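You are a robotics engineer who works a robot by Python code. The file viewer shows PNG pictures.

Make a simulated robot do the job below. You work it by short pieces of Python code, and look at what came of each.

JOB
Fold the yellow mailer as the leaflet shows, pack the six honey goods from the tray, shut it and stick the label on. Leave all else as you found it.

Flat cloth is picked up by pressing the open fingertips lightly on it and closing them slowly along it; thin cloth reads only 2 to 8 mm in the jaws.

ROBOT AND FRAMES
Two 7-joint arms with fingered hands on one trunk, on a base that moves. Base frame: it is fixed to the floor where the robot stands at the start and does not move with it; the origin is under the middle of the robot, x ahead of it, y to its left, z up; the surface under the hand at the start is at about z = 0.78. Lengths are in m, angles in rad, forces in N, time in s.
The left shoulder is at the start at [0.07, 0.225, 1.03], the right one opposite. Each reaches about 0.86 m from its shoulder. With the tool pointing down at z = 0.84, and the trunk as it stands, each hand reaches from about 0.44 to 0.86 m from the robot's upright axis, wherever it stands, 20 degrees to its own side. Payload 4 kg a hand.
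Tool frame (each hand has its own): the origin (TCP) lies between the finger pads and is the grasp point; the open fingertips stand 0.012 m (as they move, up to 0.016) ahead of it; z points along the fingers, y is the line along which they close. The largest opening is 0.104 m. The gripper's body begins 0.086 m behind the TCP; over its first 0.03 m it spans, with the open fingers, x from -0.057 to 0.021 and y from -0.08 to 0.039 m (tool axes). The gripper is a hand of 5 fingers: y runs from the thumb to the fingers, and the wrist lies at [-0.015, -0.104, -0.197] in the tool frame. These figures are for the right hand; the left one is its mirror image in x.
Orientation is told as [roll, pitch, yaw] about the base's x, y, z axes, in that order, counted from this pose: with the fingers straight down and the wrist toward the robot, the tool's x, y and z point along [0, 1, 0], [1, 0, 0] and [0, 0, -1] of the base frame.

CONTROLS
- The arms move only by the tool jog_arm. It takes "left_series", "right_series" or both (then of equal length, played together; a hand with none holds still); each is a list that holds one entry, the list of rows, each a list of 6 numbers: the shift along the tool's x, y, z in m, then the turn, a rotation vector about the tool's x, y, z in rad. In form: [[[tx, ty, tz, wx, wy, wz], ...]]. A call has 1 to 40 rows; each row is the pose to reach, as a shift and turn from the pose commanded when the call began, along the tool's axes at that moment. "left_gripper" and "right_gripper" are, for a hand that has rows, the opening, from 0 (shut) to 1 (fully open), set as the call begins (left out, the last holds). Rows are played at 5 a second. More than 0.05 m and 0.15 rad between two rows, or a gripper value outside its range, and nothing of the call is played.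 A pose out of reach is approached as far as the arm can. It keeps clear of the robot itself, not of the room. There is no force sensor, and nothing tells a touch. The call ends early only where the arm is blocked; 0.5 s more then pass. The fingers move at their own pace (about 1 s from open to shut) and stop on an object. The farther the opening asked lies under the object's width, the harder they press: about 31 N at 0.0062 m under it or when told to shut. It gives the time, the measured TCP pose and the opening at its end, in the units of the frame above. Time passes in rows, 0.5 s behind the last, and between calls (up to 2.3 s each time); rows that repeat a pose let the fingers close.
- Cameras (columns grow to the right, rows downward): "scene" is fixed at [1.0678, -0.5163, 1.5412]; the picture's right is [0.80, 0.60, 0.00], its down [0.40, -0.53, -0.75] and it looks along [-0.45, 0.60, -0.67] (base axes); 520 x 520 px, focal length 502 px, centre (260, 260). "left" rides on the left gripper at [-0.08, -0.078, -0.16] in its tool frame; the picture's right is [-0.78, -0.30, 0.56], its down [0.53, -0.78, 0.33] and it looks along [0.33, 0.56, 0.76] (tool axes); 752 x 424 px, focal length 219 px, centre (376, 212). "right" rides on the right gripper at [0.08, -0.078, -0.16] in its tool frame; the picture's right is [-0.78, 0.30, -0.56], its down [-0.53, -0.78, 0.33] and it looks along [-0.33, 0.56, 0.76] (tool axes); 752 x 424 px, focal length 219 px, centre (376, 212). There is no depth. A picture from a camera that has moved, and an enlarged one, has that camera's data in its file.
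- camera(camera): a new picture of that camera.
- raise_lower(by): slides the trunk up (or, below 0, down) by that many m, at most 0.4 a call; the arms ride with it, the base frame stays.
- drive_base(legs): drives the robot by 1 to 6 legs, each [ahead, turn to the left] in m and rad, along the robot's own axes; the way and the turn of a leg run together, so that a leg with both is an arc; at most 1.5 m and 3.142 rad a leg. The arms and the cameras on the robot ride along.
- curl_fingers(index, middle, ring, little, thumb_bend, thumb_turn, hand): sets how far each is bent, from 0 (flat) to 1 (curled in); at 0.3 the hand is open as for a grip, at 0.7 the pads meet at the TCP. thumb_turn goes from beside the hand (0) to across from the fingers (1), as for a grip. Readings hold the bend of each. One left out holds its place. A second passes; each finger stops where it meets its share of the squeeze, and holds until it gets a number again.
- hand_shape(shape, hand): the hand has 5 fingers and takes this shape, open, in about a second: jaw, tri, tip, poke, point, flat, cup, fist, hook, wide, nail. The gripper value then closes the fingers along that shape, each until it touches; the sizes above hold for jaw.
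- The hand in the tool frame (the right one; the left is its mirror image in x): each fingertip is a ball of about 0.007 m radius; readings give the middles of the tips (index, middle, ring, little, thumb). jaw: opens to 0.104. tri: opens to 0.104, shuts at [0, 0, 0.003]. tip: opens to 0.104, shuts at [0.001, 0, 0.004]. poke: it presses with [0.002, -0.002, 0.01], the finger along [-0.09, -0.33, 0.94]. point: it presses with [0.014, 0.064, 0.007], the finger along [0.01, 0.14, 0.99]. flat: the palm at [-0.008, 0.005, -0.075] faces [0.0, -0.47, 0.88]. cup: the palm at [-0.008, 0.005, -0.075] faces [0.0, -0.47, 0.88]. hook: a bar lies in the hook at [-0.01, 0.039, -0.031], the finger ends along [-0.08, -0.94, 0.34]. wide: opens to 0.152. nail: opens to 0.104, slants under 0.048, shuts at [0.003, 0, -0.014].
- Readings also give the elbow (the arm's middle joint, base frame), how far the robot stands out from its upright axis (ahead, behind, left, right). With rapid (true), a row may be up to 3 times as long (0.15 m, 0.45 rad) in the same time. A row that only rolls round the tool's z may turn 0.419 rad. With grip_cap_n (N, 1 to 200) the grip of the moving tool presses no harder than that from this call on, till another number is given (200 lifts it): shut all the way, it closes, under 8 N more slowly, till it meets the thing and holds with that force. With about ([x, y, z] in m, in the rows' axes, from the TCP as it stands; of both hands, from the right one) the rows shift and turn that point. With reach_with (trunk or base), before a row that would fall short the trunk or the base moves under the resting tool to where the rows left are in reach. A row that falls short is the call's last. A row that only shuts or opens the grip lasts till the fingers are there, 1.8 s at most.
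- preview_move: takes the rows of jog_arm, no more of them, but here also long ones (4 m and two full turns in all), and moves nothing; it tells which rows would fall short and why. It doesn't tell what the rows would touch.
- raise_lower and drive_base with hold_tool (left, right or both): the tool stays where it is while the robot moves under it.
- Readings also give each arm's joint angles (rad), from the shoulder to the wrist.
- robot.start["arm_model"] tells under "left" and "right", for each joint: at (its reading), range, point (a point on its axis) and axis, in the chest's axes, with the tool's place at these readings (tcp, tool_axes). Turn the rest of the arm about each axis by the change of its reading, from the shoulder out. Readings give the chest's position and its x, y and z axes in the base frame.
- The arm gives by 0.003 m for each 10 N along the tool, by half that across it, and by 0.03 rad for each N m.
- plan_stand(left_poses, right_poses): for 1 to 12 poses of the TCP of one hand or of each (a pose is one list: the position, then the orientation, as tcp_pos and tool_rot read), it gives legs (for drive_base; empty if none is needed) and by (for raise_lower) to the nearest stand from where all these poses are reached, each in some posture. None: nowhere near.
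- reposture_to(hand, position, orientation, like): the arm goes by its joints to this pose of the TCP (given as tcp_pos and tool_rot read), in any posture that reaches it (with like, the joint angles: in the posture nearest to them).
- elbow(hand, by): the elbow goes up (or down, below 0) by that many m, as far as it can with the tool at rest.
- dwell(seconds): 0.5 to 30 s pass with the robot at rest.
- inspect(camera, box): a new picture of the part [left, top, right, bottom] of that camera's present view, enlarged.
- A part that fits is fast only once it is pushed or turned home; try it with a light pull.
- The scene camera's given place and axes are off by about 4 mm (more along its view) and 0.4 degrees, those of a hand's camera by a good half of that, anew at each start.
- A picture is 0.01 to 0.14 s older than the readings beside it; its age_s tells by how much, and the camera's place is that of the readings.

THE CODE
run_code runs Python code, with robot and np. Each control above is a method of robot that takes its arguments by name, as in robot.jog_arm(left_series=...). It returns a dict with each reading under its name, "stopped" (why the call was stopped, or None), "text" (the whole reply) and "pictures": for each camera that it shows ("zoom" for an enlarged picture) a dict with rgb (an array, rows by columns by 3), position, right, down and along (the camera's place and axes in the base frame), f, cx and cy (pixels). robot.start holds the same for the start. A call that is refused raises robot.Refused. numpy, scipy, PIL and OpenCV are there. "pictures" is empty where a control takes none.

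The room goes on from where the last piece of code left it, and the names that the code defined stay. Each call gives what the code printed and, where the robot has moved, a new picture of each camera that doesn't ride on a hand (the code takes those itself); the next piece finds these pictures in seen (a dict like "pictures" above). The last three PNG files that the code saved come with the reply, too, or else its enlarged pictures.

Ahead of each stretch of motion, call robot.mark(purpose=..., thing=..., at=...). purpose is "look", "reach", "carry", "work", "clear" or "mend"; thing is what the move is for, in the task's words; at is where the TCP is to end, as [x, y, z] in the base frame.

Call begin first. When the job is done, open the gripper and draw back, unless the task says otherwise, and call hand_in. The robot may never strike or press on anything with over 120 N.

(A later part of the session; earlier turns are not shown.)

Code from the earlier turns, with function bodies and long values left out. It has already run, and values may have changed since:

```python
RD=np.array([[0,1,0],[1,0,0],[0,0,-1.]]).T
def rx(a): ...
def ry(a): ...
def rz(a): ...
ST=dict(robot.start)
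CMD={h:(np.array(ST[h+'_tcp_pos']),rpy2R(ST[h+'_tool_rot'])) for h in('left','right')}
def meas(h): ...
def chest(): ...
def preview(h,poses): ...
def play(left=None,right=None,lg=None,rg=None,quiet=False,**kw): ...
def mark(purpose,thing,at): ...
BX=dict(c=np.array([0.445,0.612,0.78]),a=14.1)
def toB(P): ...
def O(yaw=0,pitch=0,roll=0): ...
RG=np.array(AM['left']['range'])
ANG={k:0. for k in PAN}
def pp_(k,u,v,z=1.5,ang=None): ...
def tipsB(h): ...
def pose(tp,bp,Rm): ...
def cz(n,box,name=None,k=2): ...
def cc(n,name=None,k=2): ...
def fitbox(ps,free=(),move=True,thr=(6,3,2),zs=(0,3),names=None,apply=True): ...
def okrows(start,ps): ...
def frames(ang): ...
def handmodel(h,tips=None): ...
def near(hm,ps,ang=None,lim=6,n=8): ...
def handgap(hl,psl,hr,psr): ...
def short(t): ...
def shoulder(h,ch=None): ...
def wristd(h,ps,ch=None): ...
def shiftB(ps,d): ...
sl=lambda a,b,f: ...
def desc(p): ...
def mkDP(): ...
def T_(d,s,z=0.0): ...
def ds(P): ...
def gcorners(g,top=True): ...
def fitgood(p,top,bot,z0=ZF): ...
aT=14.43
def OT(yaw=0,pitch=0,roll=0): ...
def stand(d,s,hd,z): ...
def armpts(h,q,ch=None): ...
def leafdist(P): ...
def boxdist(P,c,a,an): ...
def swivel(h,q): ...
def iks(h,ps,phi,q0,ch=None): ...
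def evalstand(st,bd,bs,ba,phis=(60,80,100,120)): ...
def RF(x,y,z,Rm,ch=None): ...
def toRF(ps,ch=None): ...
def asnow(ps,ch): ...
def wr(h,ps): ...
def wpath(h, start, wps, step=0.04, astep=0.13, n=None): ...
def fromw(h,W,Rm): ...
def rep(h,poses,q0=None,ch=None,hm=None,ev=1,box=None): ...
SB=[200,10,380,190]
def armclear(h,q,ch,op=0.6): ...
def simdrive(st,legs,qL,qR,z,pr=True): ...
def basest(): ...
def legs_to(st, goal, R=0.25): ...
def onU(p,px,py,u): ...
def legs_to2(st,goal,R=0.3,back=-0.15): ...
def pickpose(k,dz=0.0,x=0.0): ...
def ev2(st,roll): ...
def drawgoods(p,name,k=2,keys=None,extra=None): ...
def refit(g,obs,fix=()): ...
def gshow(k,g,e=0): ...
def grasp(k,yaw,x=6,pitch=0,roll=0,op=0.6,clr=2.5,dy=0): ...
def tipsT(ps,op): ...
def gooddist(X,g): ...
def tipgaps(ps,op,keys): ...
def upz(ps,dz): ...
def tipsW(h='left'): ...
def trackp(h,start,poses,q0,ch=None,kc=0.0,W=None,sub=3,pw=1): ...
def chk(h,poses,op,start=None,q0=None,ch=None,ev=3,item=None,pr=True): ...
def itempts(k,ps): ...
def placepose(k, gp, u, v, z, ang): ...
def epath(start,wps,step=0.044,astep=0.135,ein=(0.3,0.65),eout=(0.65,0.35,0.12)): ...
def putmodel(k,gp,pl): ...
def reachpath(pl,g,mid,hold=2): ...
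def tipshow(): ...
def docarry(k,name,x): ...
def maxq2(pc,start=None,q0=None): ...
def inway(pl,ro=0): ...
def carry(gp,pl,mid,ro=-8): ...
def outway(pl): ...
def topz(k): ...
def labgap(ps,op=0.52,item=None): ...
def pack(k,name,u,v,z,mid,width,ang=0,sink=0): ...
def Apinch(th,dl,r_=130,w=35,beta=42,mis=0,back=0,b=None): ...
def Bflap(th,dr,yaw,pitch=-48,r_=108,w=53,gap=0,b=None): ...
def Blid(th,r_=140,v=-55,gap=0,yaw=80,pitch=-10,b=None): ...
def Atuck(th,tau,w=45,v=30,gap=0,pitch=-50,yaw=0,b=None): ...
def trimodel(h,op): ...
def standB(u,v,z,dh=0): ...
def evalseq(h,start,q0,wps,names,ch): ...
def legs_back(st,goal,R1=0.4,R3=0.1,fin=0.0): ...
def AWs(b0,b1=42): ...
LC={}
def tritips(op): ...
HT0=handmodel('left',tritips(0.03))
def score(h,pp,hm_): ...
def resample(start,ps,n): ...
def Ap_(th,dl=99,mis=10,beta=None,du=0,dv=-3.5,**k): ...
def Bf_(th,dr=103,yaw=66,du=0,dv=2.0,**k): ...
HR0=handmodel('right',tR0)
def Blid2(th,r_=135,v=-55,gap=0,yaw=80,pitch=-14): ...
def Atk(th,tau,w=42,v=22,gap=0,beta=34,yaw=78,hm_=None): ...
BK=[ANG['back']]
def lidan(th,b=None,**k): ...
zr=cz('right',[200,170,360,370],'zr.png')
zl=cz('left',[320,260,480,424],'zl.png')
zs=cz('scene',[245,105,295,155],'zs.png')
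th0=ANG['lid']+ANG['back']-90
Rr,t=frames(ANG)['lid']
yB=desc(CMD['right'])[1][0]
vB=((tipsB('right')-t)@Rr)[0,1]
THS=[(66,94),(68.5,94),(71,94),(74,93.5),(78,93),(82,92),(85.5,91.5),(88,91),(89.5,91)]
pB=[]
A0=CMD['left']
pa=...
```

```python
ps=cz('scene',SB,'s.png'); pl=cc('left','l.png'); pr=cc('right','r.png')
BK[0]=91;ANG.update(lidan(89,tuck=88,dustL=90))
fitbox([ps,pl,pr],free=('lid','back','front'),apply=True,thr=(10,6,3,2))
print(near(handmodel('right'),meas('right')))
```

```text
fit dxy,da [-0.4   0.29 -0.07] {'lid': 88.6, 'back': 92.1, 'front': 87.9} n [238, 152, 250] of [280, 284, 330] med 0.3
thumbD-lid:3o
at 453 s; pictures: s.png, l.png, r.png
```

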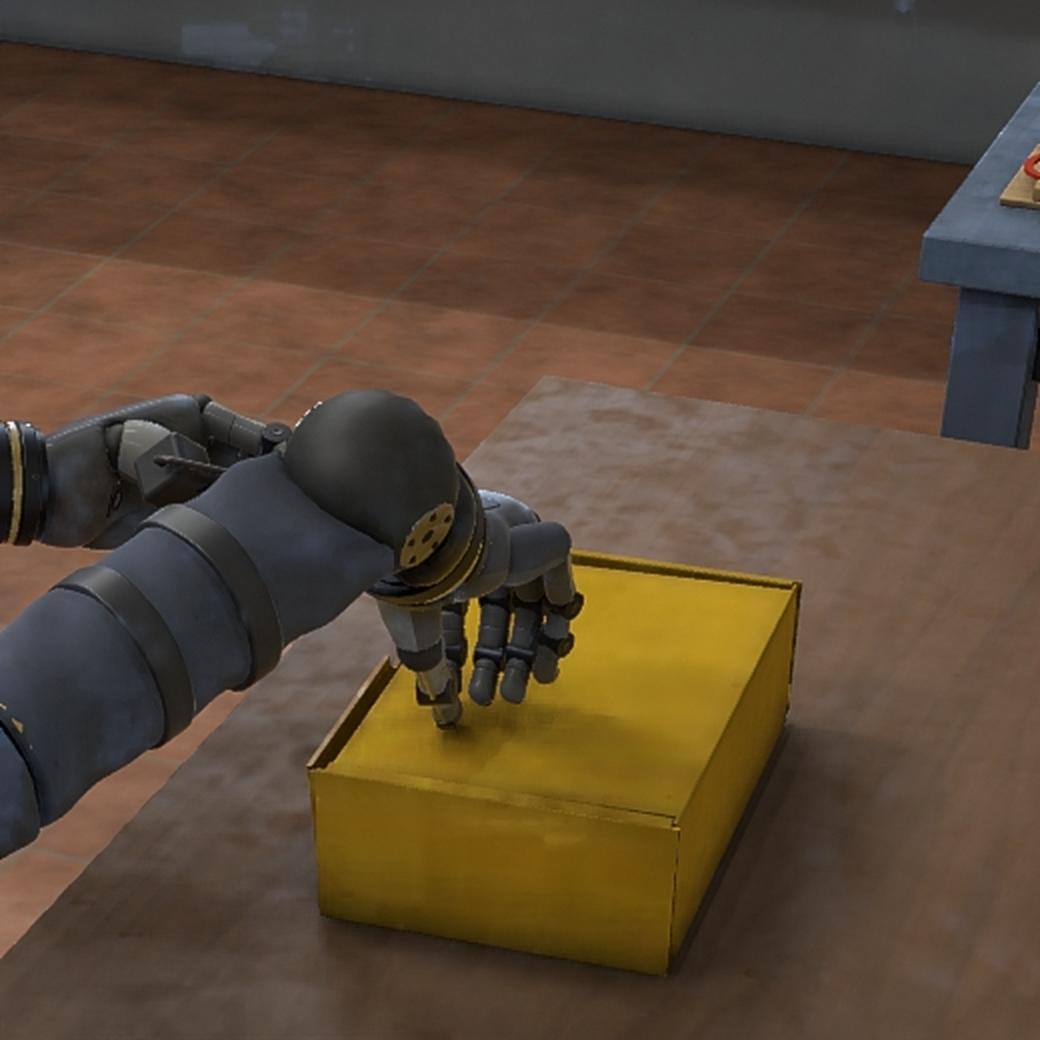

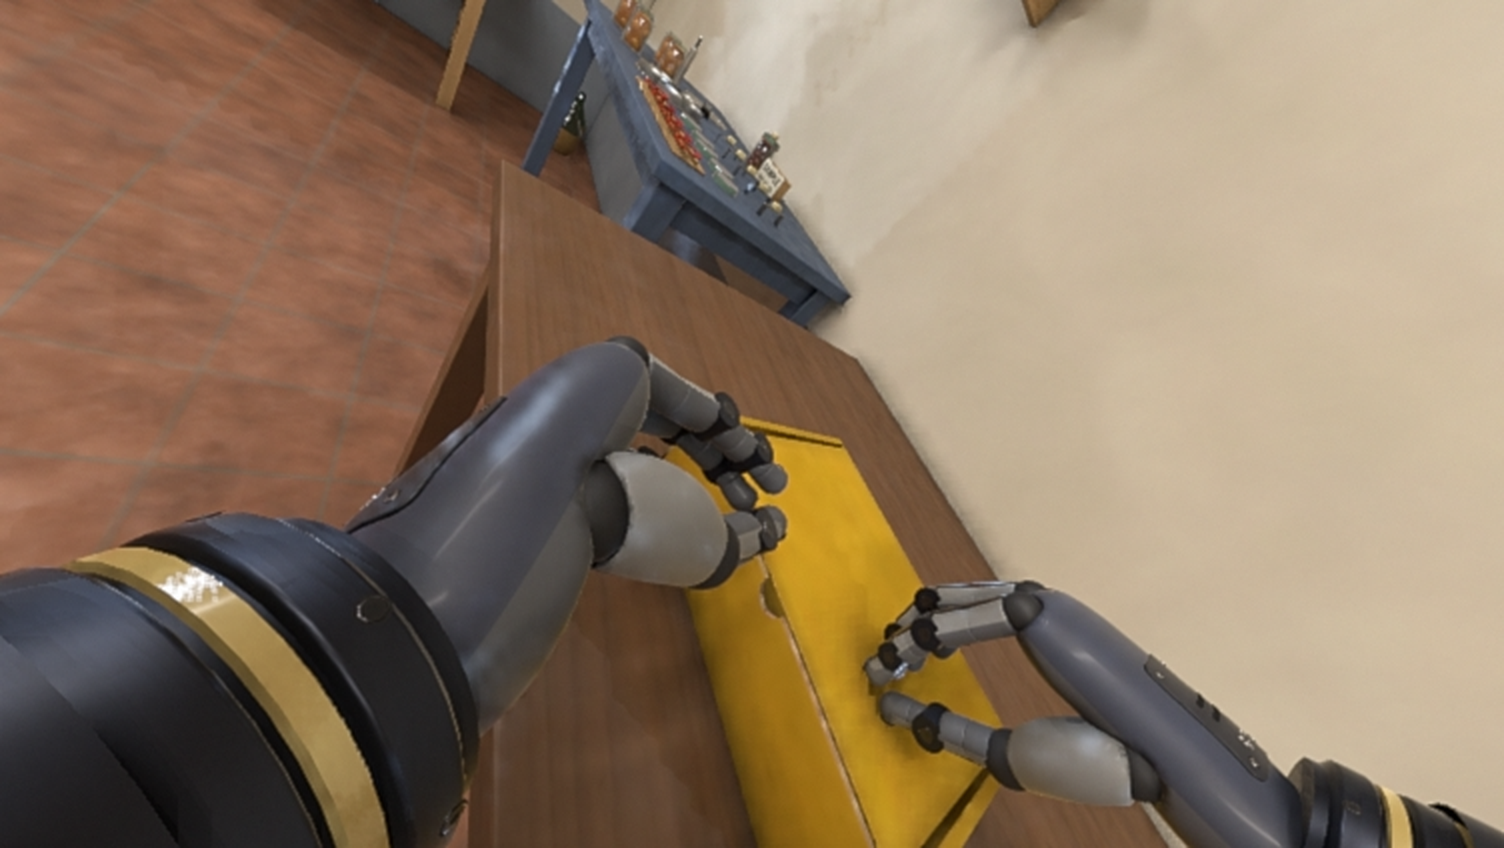

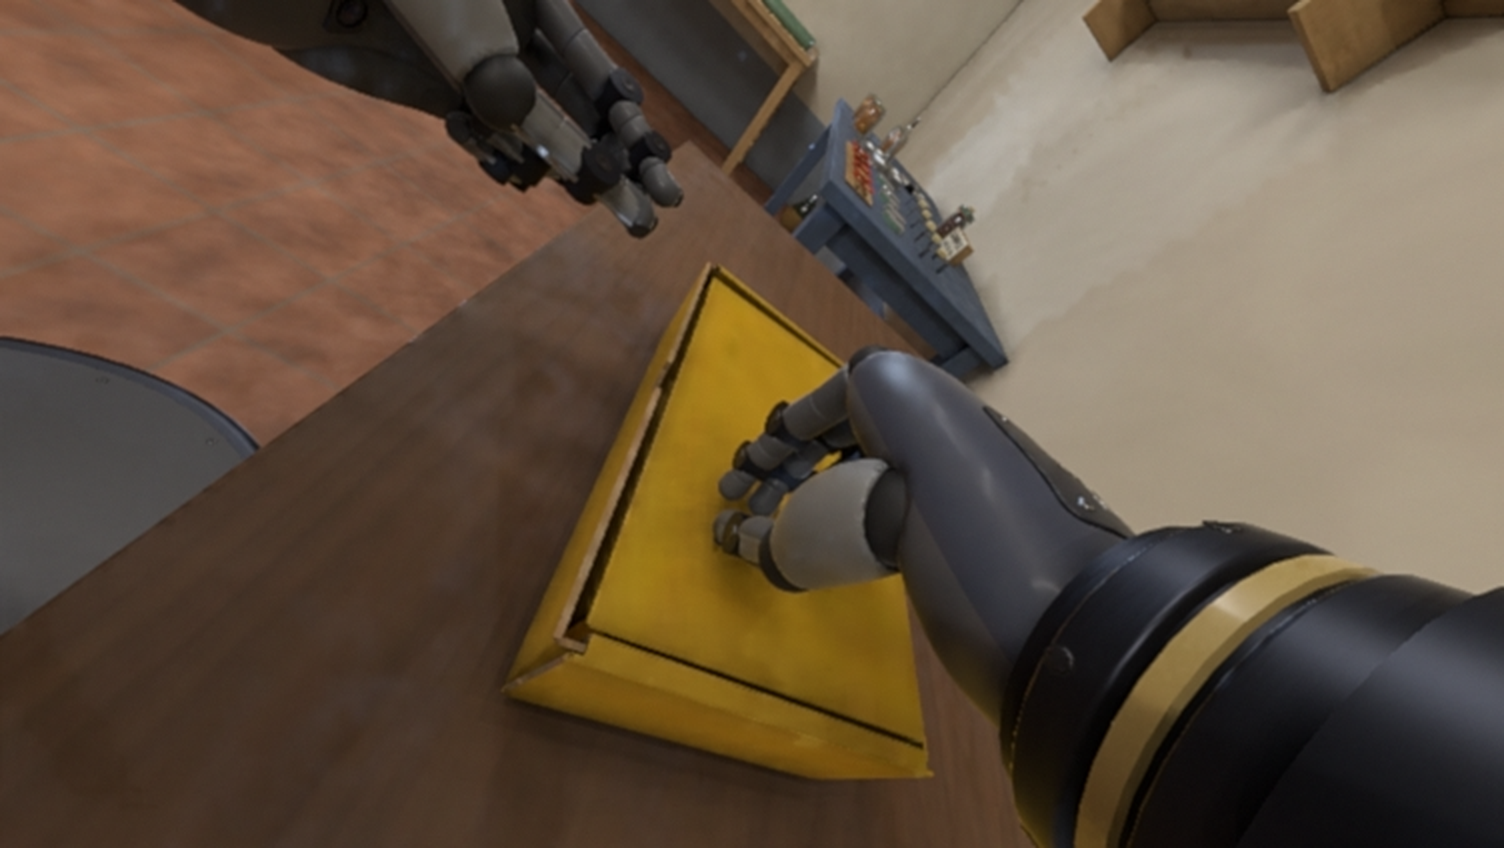

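```python
pD=cz('scene',[358,218,458,318],'d.png'); z2=cz('scene',[362,225,412,275],'d2.png'); zb=cz('scene',[245,90,345,190],'zb.png')
print(LC, ds(pD['position']), pD['position'][2]-0.7802)
```

```text
{'nearR': array([0.7616, 0.2622, 0.8544]), 'farR': array([0.8738, 0.2452, 0.8555]), 'farL': array([0.8852, 0.3202, 0.8554]), 'barR front': array([0.7838, 0.2472, 0.8538]), 'body nearR top': array([0.7923, 0.237 , 0.8526]), 'nearL': array([0.7728, 0.3379, 0.8544])} [ 0.6098 -1.0387] 0.7500911403125594
at 453 s; pictures: d.png, d2.png, zb.png
```

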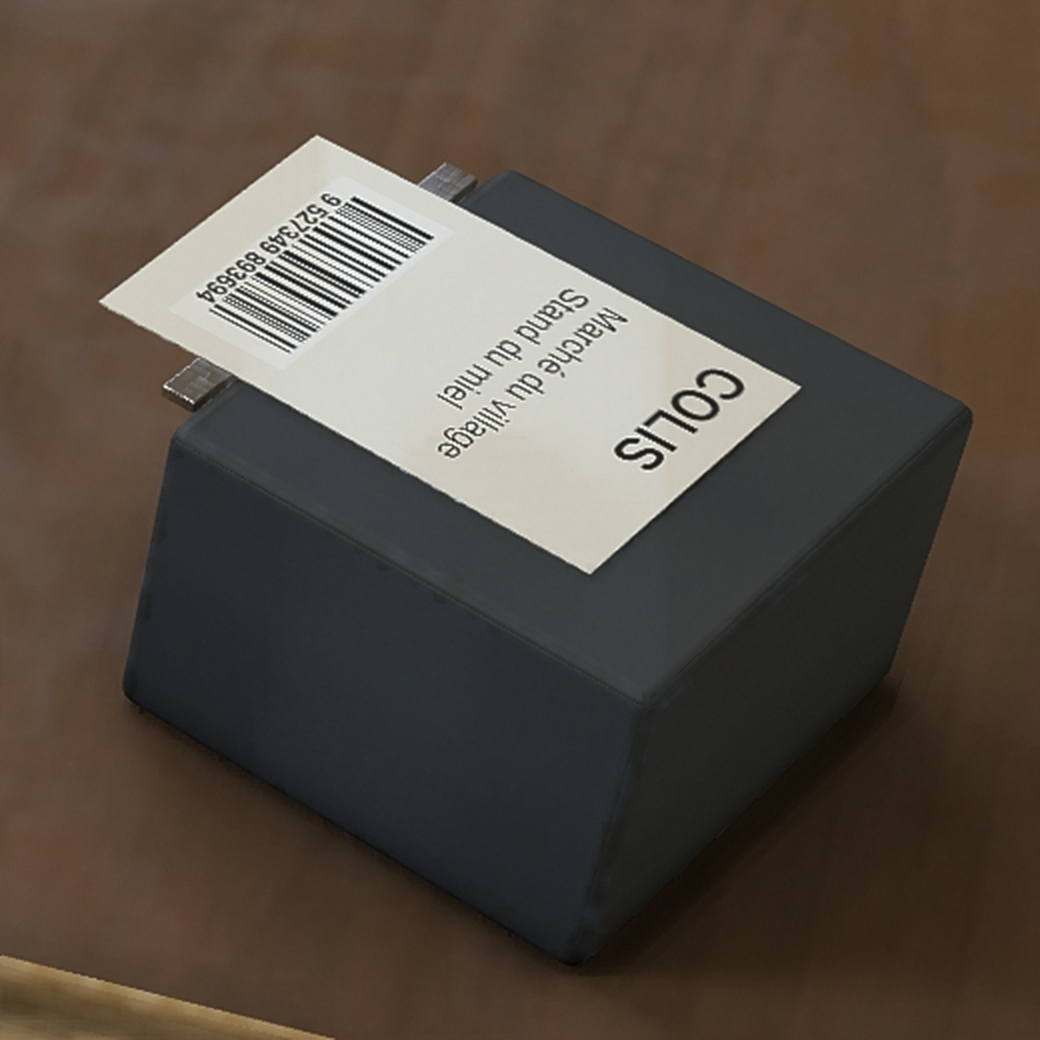

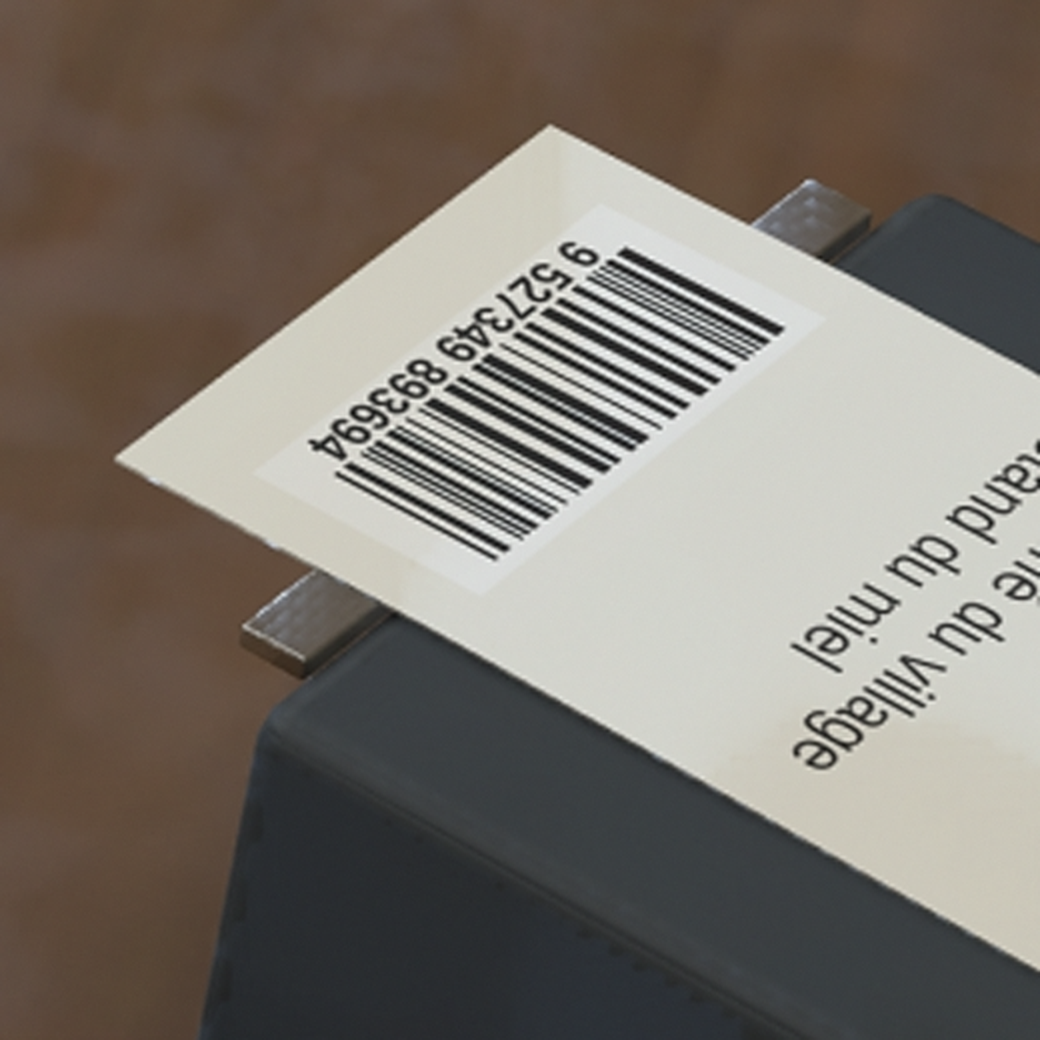

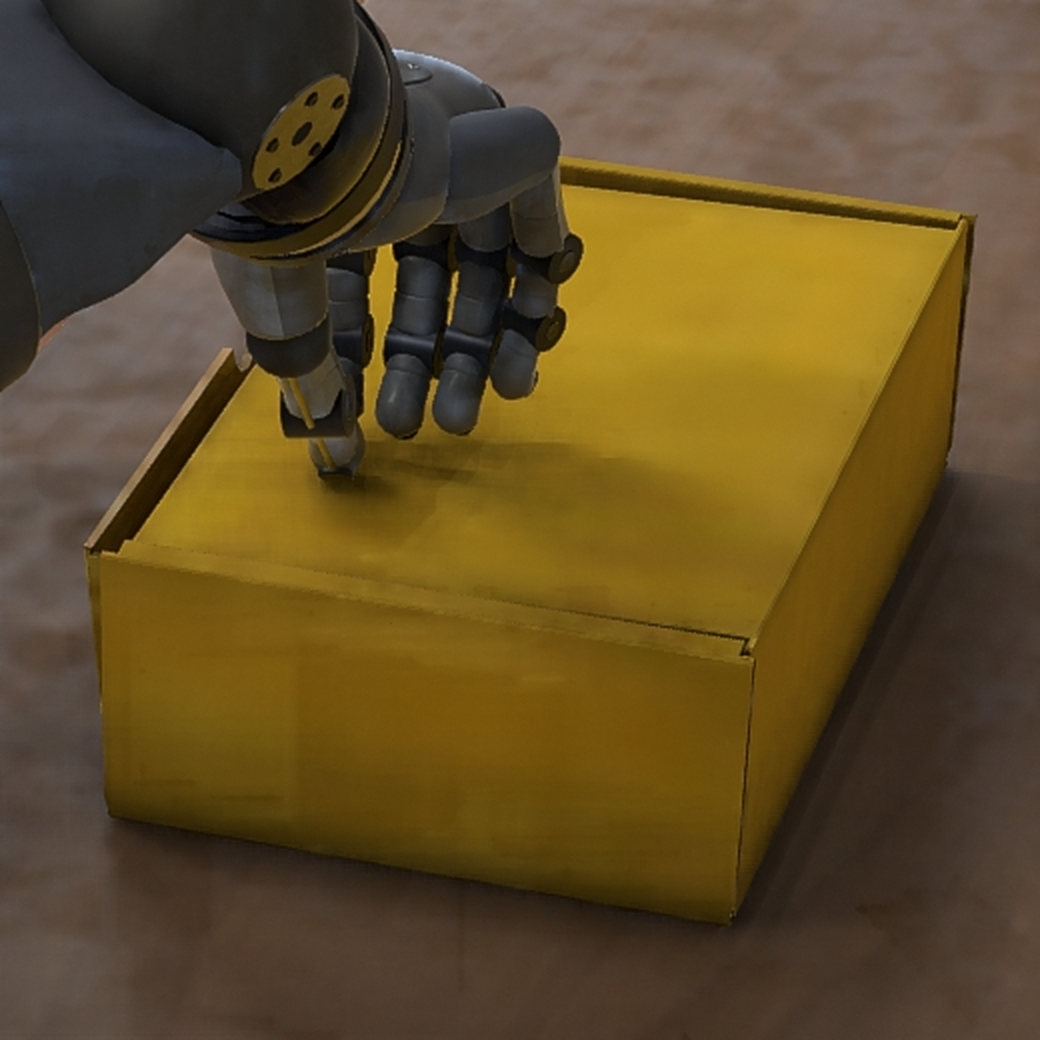

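View /workdir/runs/start0/leaflet.png

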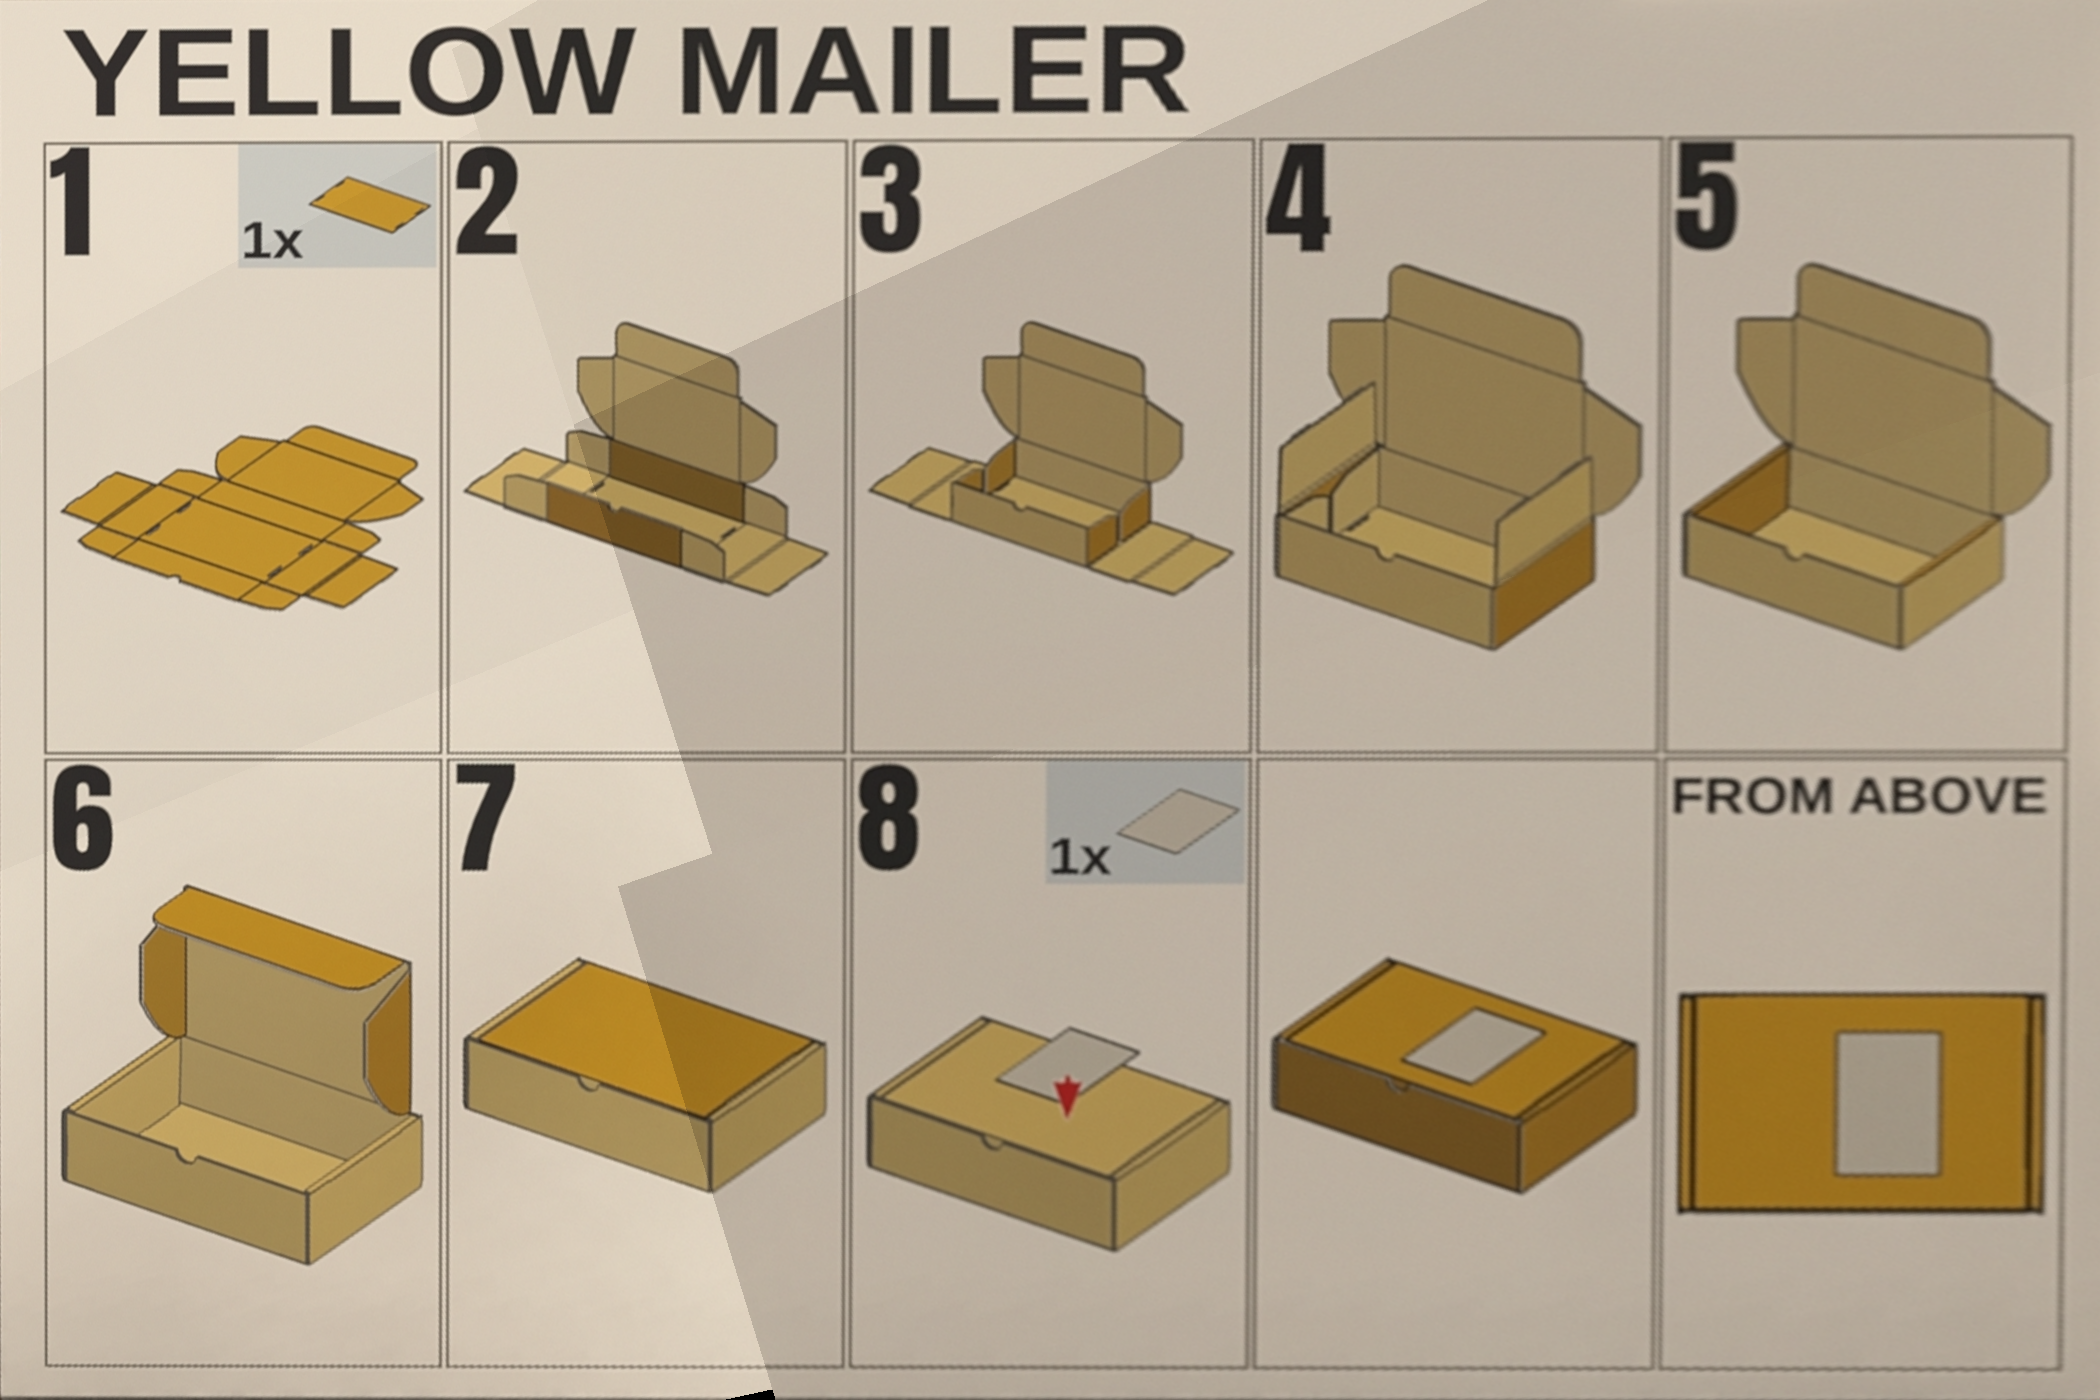

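```python
print(chest()[0],ds(chest()[0]),BX,ds(BX['c']),BX['a']-aT,RG.round(2).tolist())
print(np.array(ST['right_fingertips'])*1000,np.array(ST['left_fingertips'])*1000)
print({k:v for k,v in ST.items() if 'bend' in k or 'shape' in k})
```

```text
[-0.1251  0.3695  1.1324] [-0.3215  0.1103] {'c': array([0.3509, 0.624 , 0.7802]), 'a': np.float64(19.05546601198725)} [0.203  0.2381] 4.62546601198725 [[-1.15, 2.97], [-0.4, 2.57], [-2.57, 2.57], [0.03, 2.51], [-2.86, 2.86], [-2.01, 2.01], [-3.0, 3.0]]
[[  6.5   8.    3.7]
 [-11.2   9.4   4.2]
 [-27.    9.9   0.4]
 [-43.5  11.3 -12.3]
 [  1.2  -9.6   3.4]] [[ -8.1   7.6   2.6]
 [  9.7   8.8   3.8]
 [ 25.2  -6.5 -55.5]
 [ 35.4  -7.9 -62.1]
 [  0.3  -8.9   2.5]]
{'left_shape': 'tri', 'left_bend': [0.68, 0.68, 0.95, 0.96, 0.69, 1.0], 'right_shape': 'jaw', 'right_bend': [0.69, 0.68, 0.69, 0.68, 0.69, 1.0]}
at 453 s; pictures: none, as the robot has not moved
```

```python
for h in('left','right'): S=shoulder(h);print(h,ds(S),S[2],toB(S).round())
Ln=(LC['nearR']+LC['nearL'])/2;Lf=(LC['farR']+LC['farL'])/2;eL=(Lf-Ln);eL[2]=0;eL/=np.linalg.norm(eL);aL=np.degrees(np.arctan2(eL[1],eL[0]));print(Ln,aL,aL-aT)
def OL(yaw=0,pitch=0,roll=0): return rz(aL+yaw)@ry(pitch)@rx(roll)@RD
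def Gl(phi=28,depth=16,dz=0,yaw=0):
    Rm=OL(yaw,-90+phi);return (Ln+eL*depth/1000+[0,0,dz/1000]-Rm@np.array([0,-0.0005,0.0033]),Rm)
def Pl(phi=19,depth=16,h=None,vc=-19.4,zl=77):
    Rm=O(0,-90+phi);L=113.5-depth;h=L*np.sin(np.radians(phi)) if h is None else h
    return pose([0,-0.5,3.3],[56.7-np.sqrt(L*L-h*h),vc,zl+h],Rm)
cp,cR=chest()
for dz in(0,-0.05,-0.1,-0.15):
    ch=(cp+[0,0,dz],cR)
    for phi in (28,33):
        G=Gl(phi)
        for sw in (20,45,70,90):
            best=None
            for q0 in ([0.9,0.6,-1.0,0.8,-1.6,0.5,2.0],[0.9,0.6,-1.0,0.8,0,0.5,0],[0.9,0.6,-1.0,0.8,1.6,-0.5,-1],[0.9,0.6,-1.0,0.8,-1,-0.5,1]):
                q,e,s=iks('right',G,sw,q0,ch)
                if e<1: 
                    A,r,_=armpts('right',q,ch);D=ds(A);tb=(np.hypot(np.minimum(D[:,0],0),np.maximum(A[:,2]-0.7802,0))*1000-r)
                    if best is None or np.abs(best-q).max()>0.2: print(dz,phi,sw,q.round(2),'wd%.0f sw%.0f tb%.0f elbow%.0f leaf%.0f box%.0f'%(wristd('right',G,ch),s,tb.min(),tb[:12].min(),(leafdist(A)-r).min(),(boxdist(A,BX['c'],BX['a'],ANG)-r).min()))
                    best=q
        print('wd',dz,phi,round(wristd('right',G,ch)))
```

```text
.89  2.12] wd609 sw70 tb33 elbow80 leaf182 box180
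0 28 90 [ 1.06  0.53 -1.48  0.76 -0.72 -0.99  2.23] wd609 sw90 tb33 elbow95 leaf177 box180
0 28 90 [ 1.06  0.52 -1.48  0.76  2.42  0.99 -0.92] wd609 sw90 tb33 elbow95 leaf177 box180
0 28 90 [ 1.06  0.53 -1.48  0.76 -0.72 -0.99  2.23] wd609 sw90 tb33 elbow95 leaf177 box180
wd 0 28 609
0 33 20 [ 0.72  0.26 -0.19  0.83 -1.45 -0.54  1.75] wd602 sw20 tb52 elbow63 leaf235 box181
0 33 20 [ 0.72  0.26 -0.19  0.83  1.7   0.54 -1.39] wd602 sw20 tb52 elbow63 leaf235 box181
0 33 20 [ 0.72  0.26 -0.19  0.83 -1.45 -0.54  1.75] wd602 sw20 tb52 elbow63 leaf235 box181
0 33 45 [ 0.79  0.41 -0.62  0.83 -1.12 -0.71  1.84] wd602 sw45 tb52 elbow75 leaf196 box181
0 33 45 [ 0.79  0.41 -0.62  0.83  2.02  0.71 -1.3 ] wd602 sw45 tb52 elbow75 leaf196 box181
0 33 45 [ 0.79  0.41 -0.62  0.83 -1.12 -0.71  1.84] wd602 sw45 tb52 elbow75 leaf196 box181
0 33 70 [ 0.94  0.52 -1.08  0.83 -0.82 -0.86  1.98] wd602 sw70 tb52 elbow93 leaf173 box181
0 33 70 [ 0.94  0.52 -1.08  0.83  2.32  0.86 -1.16] wd602 sw70 tb52 elbow93 leaf173 box181
0 33 70 [ 0.94  0.52 -1.08  0.83 -0.82 -0.86  1.98] wd602 sw70 tb52 elbow93 leaf173 box181
0 33 90 [ 1.09  0.56 -1.48  0.83 -0.59 -0.96  2.12] wd602 sw90 tb52 elbow110 leaf168 box181
0 33 90 [ 1.09  0.56 -1.48  0.83  2.55  0.96 -1.02] wd602 sw90 tb52 elbow110 leaf168 box181
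0 33 90 [ 1.09  0.56 -1.48  0.83 -0.59 -0.96  2.12] wd602 sw90 tb52 elbow110 leaf168 box181
wd 0 33 602
-0.05 28 20 [ 0.72  0.27 -0.18  0.94 -1.44 -0.55  1.7 ] wd588 sw20 tb23 elbow23 leaf225 box180
-0.05 28 20 [ 0.72  0.27 -0.18  0.94  1.7   0.55 -1.44] wd588 sw20 tb23 elbow23 leaf225 box180
-0.05 28 20 [ 0.72  0.27 -0.18  0.94 -1.44 -0.55  1.7 ] wd588 sw20 tb23 elbow23 leaf225 box180
-0.05 28 45 [ 0.79  0.45 -0.6   0.94 -1.13 -0.75  1.79] wd588 sw45 tb33 elbow41 leaf180 box180
-0.05 28 45 [ 0.79  0.45 -0.6   0.94  2.01  0.75 -1.35] wd588 sw45 tb33 elbow41 leaf180 box180
-0.05 28 45 [ 0.79  0.45 -0.6   0.94 -1.13 -0.75  1.79] wd588 sw45 tb33 elbow41 leaf180 box180
-0.05 28 70 [ 0.96  0.58 -1.08  0.94 -0.84 -0.92  1.95] wd588 sw70 tb33 elbow63 leaf152 box180
-0.05 28 70 [ 0.96  0.58 -1.08  0.94  2.3   0.92 -1.2 ] wd588 sw70 tb33 elbow63 leaf152 box180
-0.05 28 70 [ 0.96  0.58 -1.08  0.94 -0.84 -0.92  1.95] wd588 sw70 tb33 elbow63 leaf152 box180
-0.05 28 90 [ 1.13  0.62 -1.49  0.94 -0.62 -1.03  2.09] wd588 sw90 tb33 elbow83 leaf147 box180
-0.05 28 90 [ 1.13  0.62 -1.49  0.94  2.52  1.03 -1.05] wd588 sw90 tb33 elbow83 leaf147 box180
-0.05 28 90 [ 1.13  0.62 -1.49  0.94 -0.62 -1.03  2.09] wd588 sw90 tb33 elbow83 leaf147 box180
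wd -0.05 28 588
-0.05 33 20 [ 0.72  0.28 -0.18  0.99 -1.18 -0.56  1.45] wd582 sw20 tb25 elbow25 leaf222 box181
-0.05 33 20 [ 0.72  0.28 -0.18  0.99  1.96  0.56 -1.69] wd582 sw20 tb25 elbow25 leaf222 box181
-0.05 33 20 [ 0.72  0.28 -0.18  0.99 -1.18 -0.56  1.45] wd582 sw20 tb25 elbow25 leaf222 box181
-0.05 33 45 [ 0.81  0.47 -0.6   0.99 -0.93 -0.74  1.62] wd582 sw45 tb52 elbow53 leaf175 box181
-0.05 33 45 [ 0.81  0.47 -0.6   0.99  2.21  0.74 -1.52] wd582 sw45 tb52 elbow53 leaf175 box181
-0.05 33 45 [ 0.81  0.47 -0.6   0.99 -0.93 -0.74  1.62] wd582 sw45 tb52 elbow53 leaf175 box181
-0.05 33 70 [ 0.98  0.6  -1.07  0.99 -0.69 -0.9   1.82] wd582 sw70 tb52 elbow76 leaf147 box181
-0.05 33 70 [ 0.98  0.6  -1.07  0.99  2.45  0.9  -1.32] wd582 sw70 tb52 elbow76 leaf147 box181
-0.05 33 70 [ 0.98  0.6  -1.07  0.99 -0.69 -0.9   1.82] wd582 sw70 tb52 elbow76 leaf147 box181
-0.05 33 90 [ 1.17  0.65 -1.49  0.99 -0.49 -0.99  2.  ] wd582 sw90 tb52 elbow98 leaf141 box181
-0.05 33 90 [ 1.17  0.65 -1.49  0.99  2.65  0.99 -1.14] wd582 sw90 tb52 elbow98 leaf141 box181
-0.05 33 90 [ 1.17  0.65 -1.49  0.99 -0.49 -0.99  2.  ] wd582 sw90 tb52 elbow98 leaf141 box181
wd -0.05 33 582
-0.1 28 20 [ 0.74  0.29 -0.17  1.07 -1.19 -0.56  1.43] wd571 sw20 tb-21 elbow-21 leaf216 box180
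-0.1 28 20 [ 0.74  0.29 -0.17  1.07  1.95  0.56 -1.71] wd571 sw20 tb-21 elbow-21 leaf216 box180
-0.1 28 20 [ 0.74  0.29 -0.17  1.07 -1.19 -0.56  1.43] wd571 sw20 tb-21 elbow-21 leaf216 box180
-0.1 28 45 [ 0.82  0.49 -0.59  1.07 -0.96 -0.77  1.6 ] wd571 sw45 tb11 elbow11 leaf164 box180
-0.1 28 45 [ 0.82  0.49 -0.59  1.07  2.18  0.77 -1.54] wd571 sw45 tb11 elbow11 leaf164 box180
-0.1 28 45 [ 0.82  0.49 -0.59  1.07 -0.96 -0.77  1.6 ] wd571 sw45 tb11 elbow11 leaf164 box180
-0.1 28 70 [ 1.01  0.64 -1.07  1.07 -0.72 -0.94  1.8 ] wd571 sw70 tb33 elbow47 leaf132 box180
-0.1 28 70 [ 1.01  0.64 -1.07  1.07  2.42  0.94 -1.34] wd571 sw70 tb33 elbow47 leaf132 box180
-0.1 28 70 [ 1.01  0.64 -1.07  1.07 -0.72 -0.94  1.8 ] wd571 sw70 tb33 elbow47 leaf132 box180
-0.1 28 90 [ 1.22  0.69 -1.5   1.07 -0.52 -1.04  1.98] wd571 sw90 tb33 elbow71 leaf125 box180
-0.1 28 90 [ 1.22  0.69 -1.5   1.07  2.62  1.04 -1.16] wd571 sw90 tb33 elbow71 leaf126 box180
-0.1 28 90 [ 1.22  0.69 -1.5   1.07 -0.52 -1.04  1.98] wd571 sw90 tb33 elbow71 leaf125 box180
wd -0.1 28 571
-0.1 33 20 [ 0.75  0.3  -0.17  1.1  -0.96 -0.6   1.21] wd566 sw20 tb-17 elbow-17 leaf214 box181
-0.1 33 20 [ 0.75  0.3  -0.17  1.1   2.18  0.6  -1.93] wd566 sw20 tb-17 elbow-17 leaf214 box181
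-0.1 33 20 [ 0.75  0.3  -0.17  1.1  -0.96 -0.6   1.21] wd566 sw20 tb-17 elbow-17 leaf214 box181
-0.1 33 45 [ 0.84  0.5  -0.59  1.1  -0.78 -0.78  1.45] wd566 sw45 tb17 elbow17 leaf160 box181
-0.1 33 45 [ 0.84  0.5  -0.59  1.1   2.36  0.78 -1.69] wd566 sw45 tb17 elbow17 leaf160 box181
-0.1 33 45 [ 0.84  0.5  -0.59  1.1  -0.78 -0.78  1.45] wd566 sw45 tb17 elbow17 leaf160 box181
-0.1 33 70 [ 1.04  0.65 -1.07  1.1  -0.57 -0.93  1.69] wd566 sw70 tb52 elbow61 leaf128 box181
-0.1 33 70 [ 1.04  0.65 -1.07  1.1   2.57  0.93 -1.45] wd566 sw70 tb52 elbow61 leaf128 box181
-0.1 33 70 [ 1.04  0.65 -1.07  1.1  -0.57 -0.93  1.69] wd566 sw70 tb52 elbow61 leaf128 box181
-0.1 33 90 [ 1.25  0.7  -1.51  1.1  -0.39 -1.01  1.89] wd566 sw90 tb52 elbow86 leaf122 box181
-0.1 33 90 [ 1.25  0.7  -1.51  1.1   2.75  1.01 -1.25] wd566 sw90 tb52 elbow86 leaf122 box181
-0.1 33 90 [ 1.25  0.7  -1.51  1.1  -0.39 -1.01  1.89] wd566 sw90 tb52 elbow86 leaf122 box181
wd -0.1 33 566
-0.15 28 20 [ 0.78  0.31 -0.17  1.16 -0.99 -0.6   1.2 ] wd558 sw20 tb-52 elbow-52 leaf212 box180
-0.15 28 20 [ 0.78  0.31 -0.17  1.16  2.15  0.6  -1.94] wd558 sw20 tb-52 elbow-52 leaf212 box180
-0.15 28 20 [ 0.78  0.31 -0.17  1.16 -0.99 -0.6   1.2 ] wd558 sw20 tb-52 elbow-52 leaf212 box180
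-0.15 28 45 [ 0.87  0.52 -0.58  1.16 -0.81 -0.79  1.44] wd558 sw45 tb-24 elbow-24 leaf154 box180
-0.15 28 45 [ 0.87  0.52 -0.58  1.16  2.33  0.79 -1.7 ] wd558 sw45 tb-24 elbow-24 leaf154 box180
-0.15 28 45 [ 0.87  0.52 -0.58  1.16 -0.81 -0.79  1.44] wd558 sw45 tb-24 elbow-24 leaf154 box180
-0.15 28 70 [ 1.08  0.68 -1.07  1.16 -0.61 -0.95  1.68] wd558 sw70 tb32 elbow32 leaf117 box180
-0.15 28 70 [ 1.08  0.68 -1.07  1.16  2.54  0.95 -1.46] wd558 sw70 tb32 elbow32 leaf117 box180
-0.15 28 70 [ 1.08  0.68 -1.07  1.16 -0.61 -0.95  1.68] wd558 sw70 tb32 elbow32 leaf117 box180
-0.15 28 90 [ 1.31  0.73 -1.52  1.16 -0.43 -1.05  1.88] wd558 sw90 tb33 elbow59 leaf110 box180
-0.15 28 90 [ 1.31  0.73 -1.52  1.16  2.72  1.05 -1.26] wd558 sw90 tb33 elbow59 leaf110 box180
-0.15 28 90 [ 1.31  0.73 -1.52  1.16 -0.43 -1.05  1.88] wd558 sw90 tb33 elbow59 leaf110 box180
wd -0.15 28 558
-0.15 33 20 [ 0.81  0.32 -0.17  1.18 -0.8  -0.66  1.03] wd555 sw20 tb-52 elbow-52 leaf211 box181
-0.15 33 45 [ 0.9   0.53 -0.58  1.18 -0.64 -0.82  1.3 ] wd555 sw45 tb-17 elbow-17 leaf151 box181
-0.15 33 70 [ 1.11  0.69 -1.07  1.18 -0.46 -0.95  1.58] wd555 sw70 tb41 elbow41 leaf115 box181
-0.15 33 70 [ 1.11  0.69 -1.07  1.18  2.69  0.95 -1.56] wd555 sw70 tb41 elbow41 leaf115 box181
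-0.15 33 70 [ 1.11  0.69 -1.07  1.18 -0.46 -0.95  1.58] wd555 sw70 tb41 elbow41 leaf115 box181
-0.15 33 90 [ 1.35  0.74 -1.53  1.18 -0.29 -1.03  1.8 ] wd555 sw90 tb52 elbow74 leaf109 box181
-0.15 33 90 [ 1.32  0.74 -1.48  1.18  2.83  1.02 -1.36] wd555 sw88 tb52 elbow71 leaf108 box181
-0.15 33 90 [ 1.35  0.74 -1.53  1.18 -0.29 -1.03  1.8 ] wd555 sw90 tb52 elbow74 leaf109 box181
wd -0.15 33 555
at 453 s; pictures: none, as the robot has not moved
```

```python
for h in('left','right'): S=shoulder(h);print(h,ds(S),S[2],toB(S).round(),'wrist',toB(wr(h,CMD[h])).round())
PHI=27
G=Gl(PHI);HOV=(G[0]-eL*0.075+[0,0,0.035],G[1])
R0=CMD['right']
V1=shiftB((R0[0],sl(R0,HOV,0.08)[1]),(5,-12,45))
mid=sl(R0,HOV,0.55);W=(wr('right',R0)*0.45+wr('right',HOV)*0.55)+[0,0,0.03];V2=fromw('right',W,mid[1])
pR=[shiftB(R0,(0,0,8))]+wpath('right',shiftB(R0,(0,0,8)),[V1,V2,HOV],0.04,0.125)
print(len(pR),okrows(R0,pR))
qh=chk('right',pR,0.03,ev=2)
print(short(preview('right',pR)))
P_=Pl(24)
for sw in (10,30,50,70):
    q,e,s=iks('right',P_,sw,[0.3,0.5,-0.8,2.0,-1,-1,1.5]);A,r,_=armpts('right',q);D=ds(A);tb=(np.hypot(np.minimum(D[:,0],0),np.maximum(A[:,2]-0.7802,0))*1000-r)
    print('place',desc(P_),q.round(2),round(e,1),round(s),round(wristd('right',P_)),tb.min().round(),toB(A[7]).round())
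```

```text
left [-0.2883  0.3433] 1.1325070357659925 [-481.  144.  352.] wrist [-353.  -60.  165.]
right [-0.2167 -0.1009] 1.1323891465432085 [-446. -304.  352.] wrist [ -39. -215.  258.]
18 True
0 [-44. -66. 100.] [ 0.95  0.65 -1.03  1.82 -1.61  1.    2.63] e0.0 sw64 wd425 leaf144 armbox159 armtable151 hand11 m0.38 thumbD
2 [-23. -81. 140.] [ 0.96  0.74 -0.99  1.97 -1.83  0.89  2.91] e0.2 sw65 wd388 leaf129 armbox194 armtable162 hand50 m0.09 thumbD
4 [ 37. -98. 141.] [ 0.87  0.72 -0.91  1.92 -2.1   0.81  3.  ] e2.4 sw62 wd400 leaf130 armbox185 armtable144 hand49 m0.00 thumbD
6 [ 102. -126.  134.] [ 0.68  0.58 -0.64  1.82 -2.38  0.81  3.  ] e2.1 sw47 wd425 leaf155 armbox168 armtable89 hand41 m0.00 thumbD
8 [ 161. -165.  127.] [ 0.56  0.42 -0.44  1.7  -2.62  0.73  3.  ] e0.9 sw34 wd453 leaf191 armbox152 armtable54 hand73 m0.00 thumbP
10 [ 203. -212.  125.] [ 0.49  0.25 -0.24  1.6  -2.86  0.61  3.  ] e1.4 sw20 wd474 leaf234 armbox142 armtable36 hand73 m0.00 camera
12 [ 229. -266.  125.] [ 0.47 -0.02  0.09  1.53 -2.86  0.48  2.77] e21.8 sw-4 wd492 leaf314 armbox118 armtable33 hand66 m0.00 camera
14 [ 241. -324.  122.] [ 0.53 -0.24  0.43  1.43 -2.86  0.26  2.36] e4.3 sw-26 wd509 leaf335 armbox89 armtable45 hand69 m0.00 camera
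16 [ 239. -384.  116.] [ 0.57 -0.27  0.56  1.35 -2.84  0.01  2.28] e0.3 sw-32 wd526 leaf330 armbox87 armtable48 hand84 m0.02 camera
17 [ 233. -413.  111.] [ 0.58 -0.27  0.6   1.3  -2.8  -0.11  2.27] e0.3 sw-34 wd534 leaf327 armbox89 armtable48 hand96 m0.06 camera
n 18 worst: e21.8 wd 388..534 leaf128 armbox87 armtable31 hand11(@0) m0.00 q [ 0.58 -0.27  0.6   1.3  -2.8  -0.11  2.27] sw-34
every row is in reach
place ([-35.0, -19.0, 118.0], [0.0, -66.0, -0.0]) [ 0.13  0.06 -1.    1.87 -1.52 -1.07  1.33] 0.0 10 412 70.0 [-393. -303.   26.]
place ([-35.0, -19.0, 118.0], [0.0, -66.0, -0.0]) [ 0.37  0.18 -1.24  1.87 -1.33 -1.36  1.38] 0.0 30 412 47.0 [-317. -334.   49.]
place ([-35.0, -19.0, 118.0], [0.0, -66.0, -0.0]) [ 0.65  0.23 -1.52  1.87 -1.14 -1.63  1.47] 0.0 50 412 42.0 [-245. -345.   93.]
place ([-35.0, -19.0, 118.0], [0.0, -66.0, -0.0]) [ 0.92  0.21 -1.8   1.87 -0.92 -1.88  1.62] 0.0 70 412 71.0 [-184. -332.  152.]
at 453 s; pictures: scene
```

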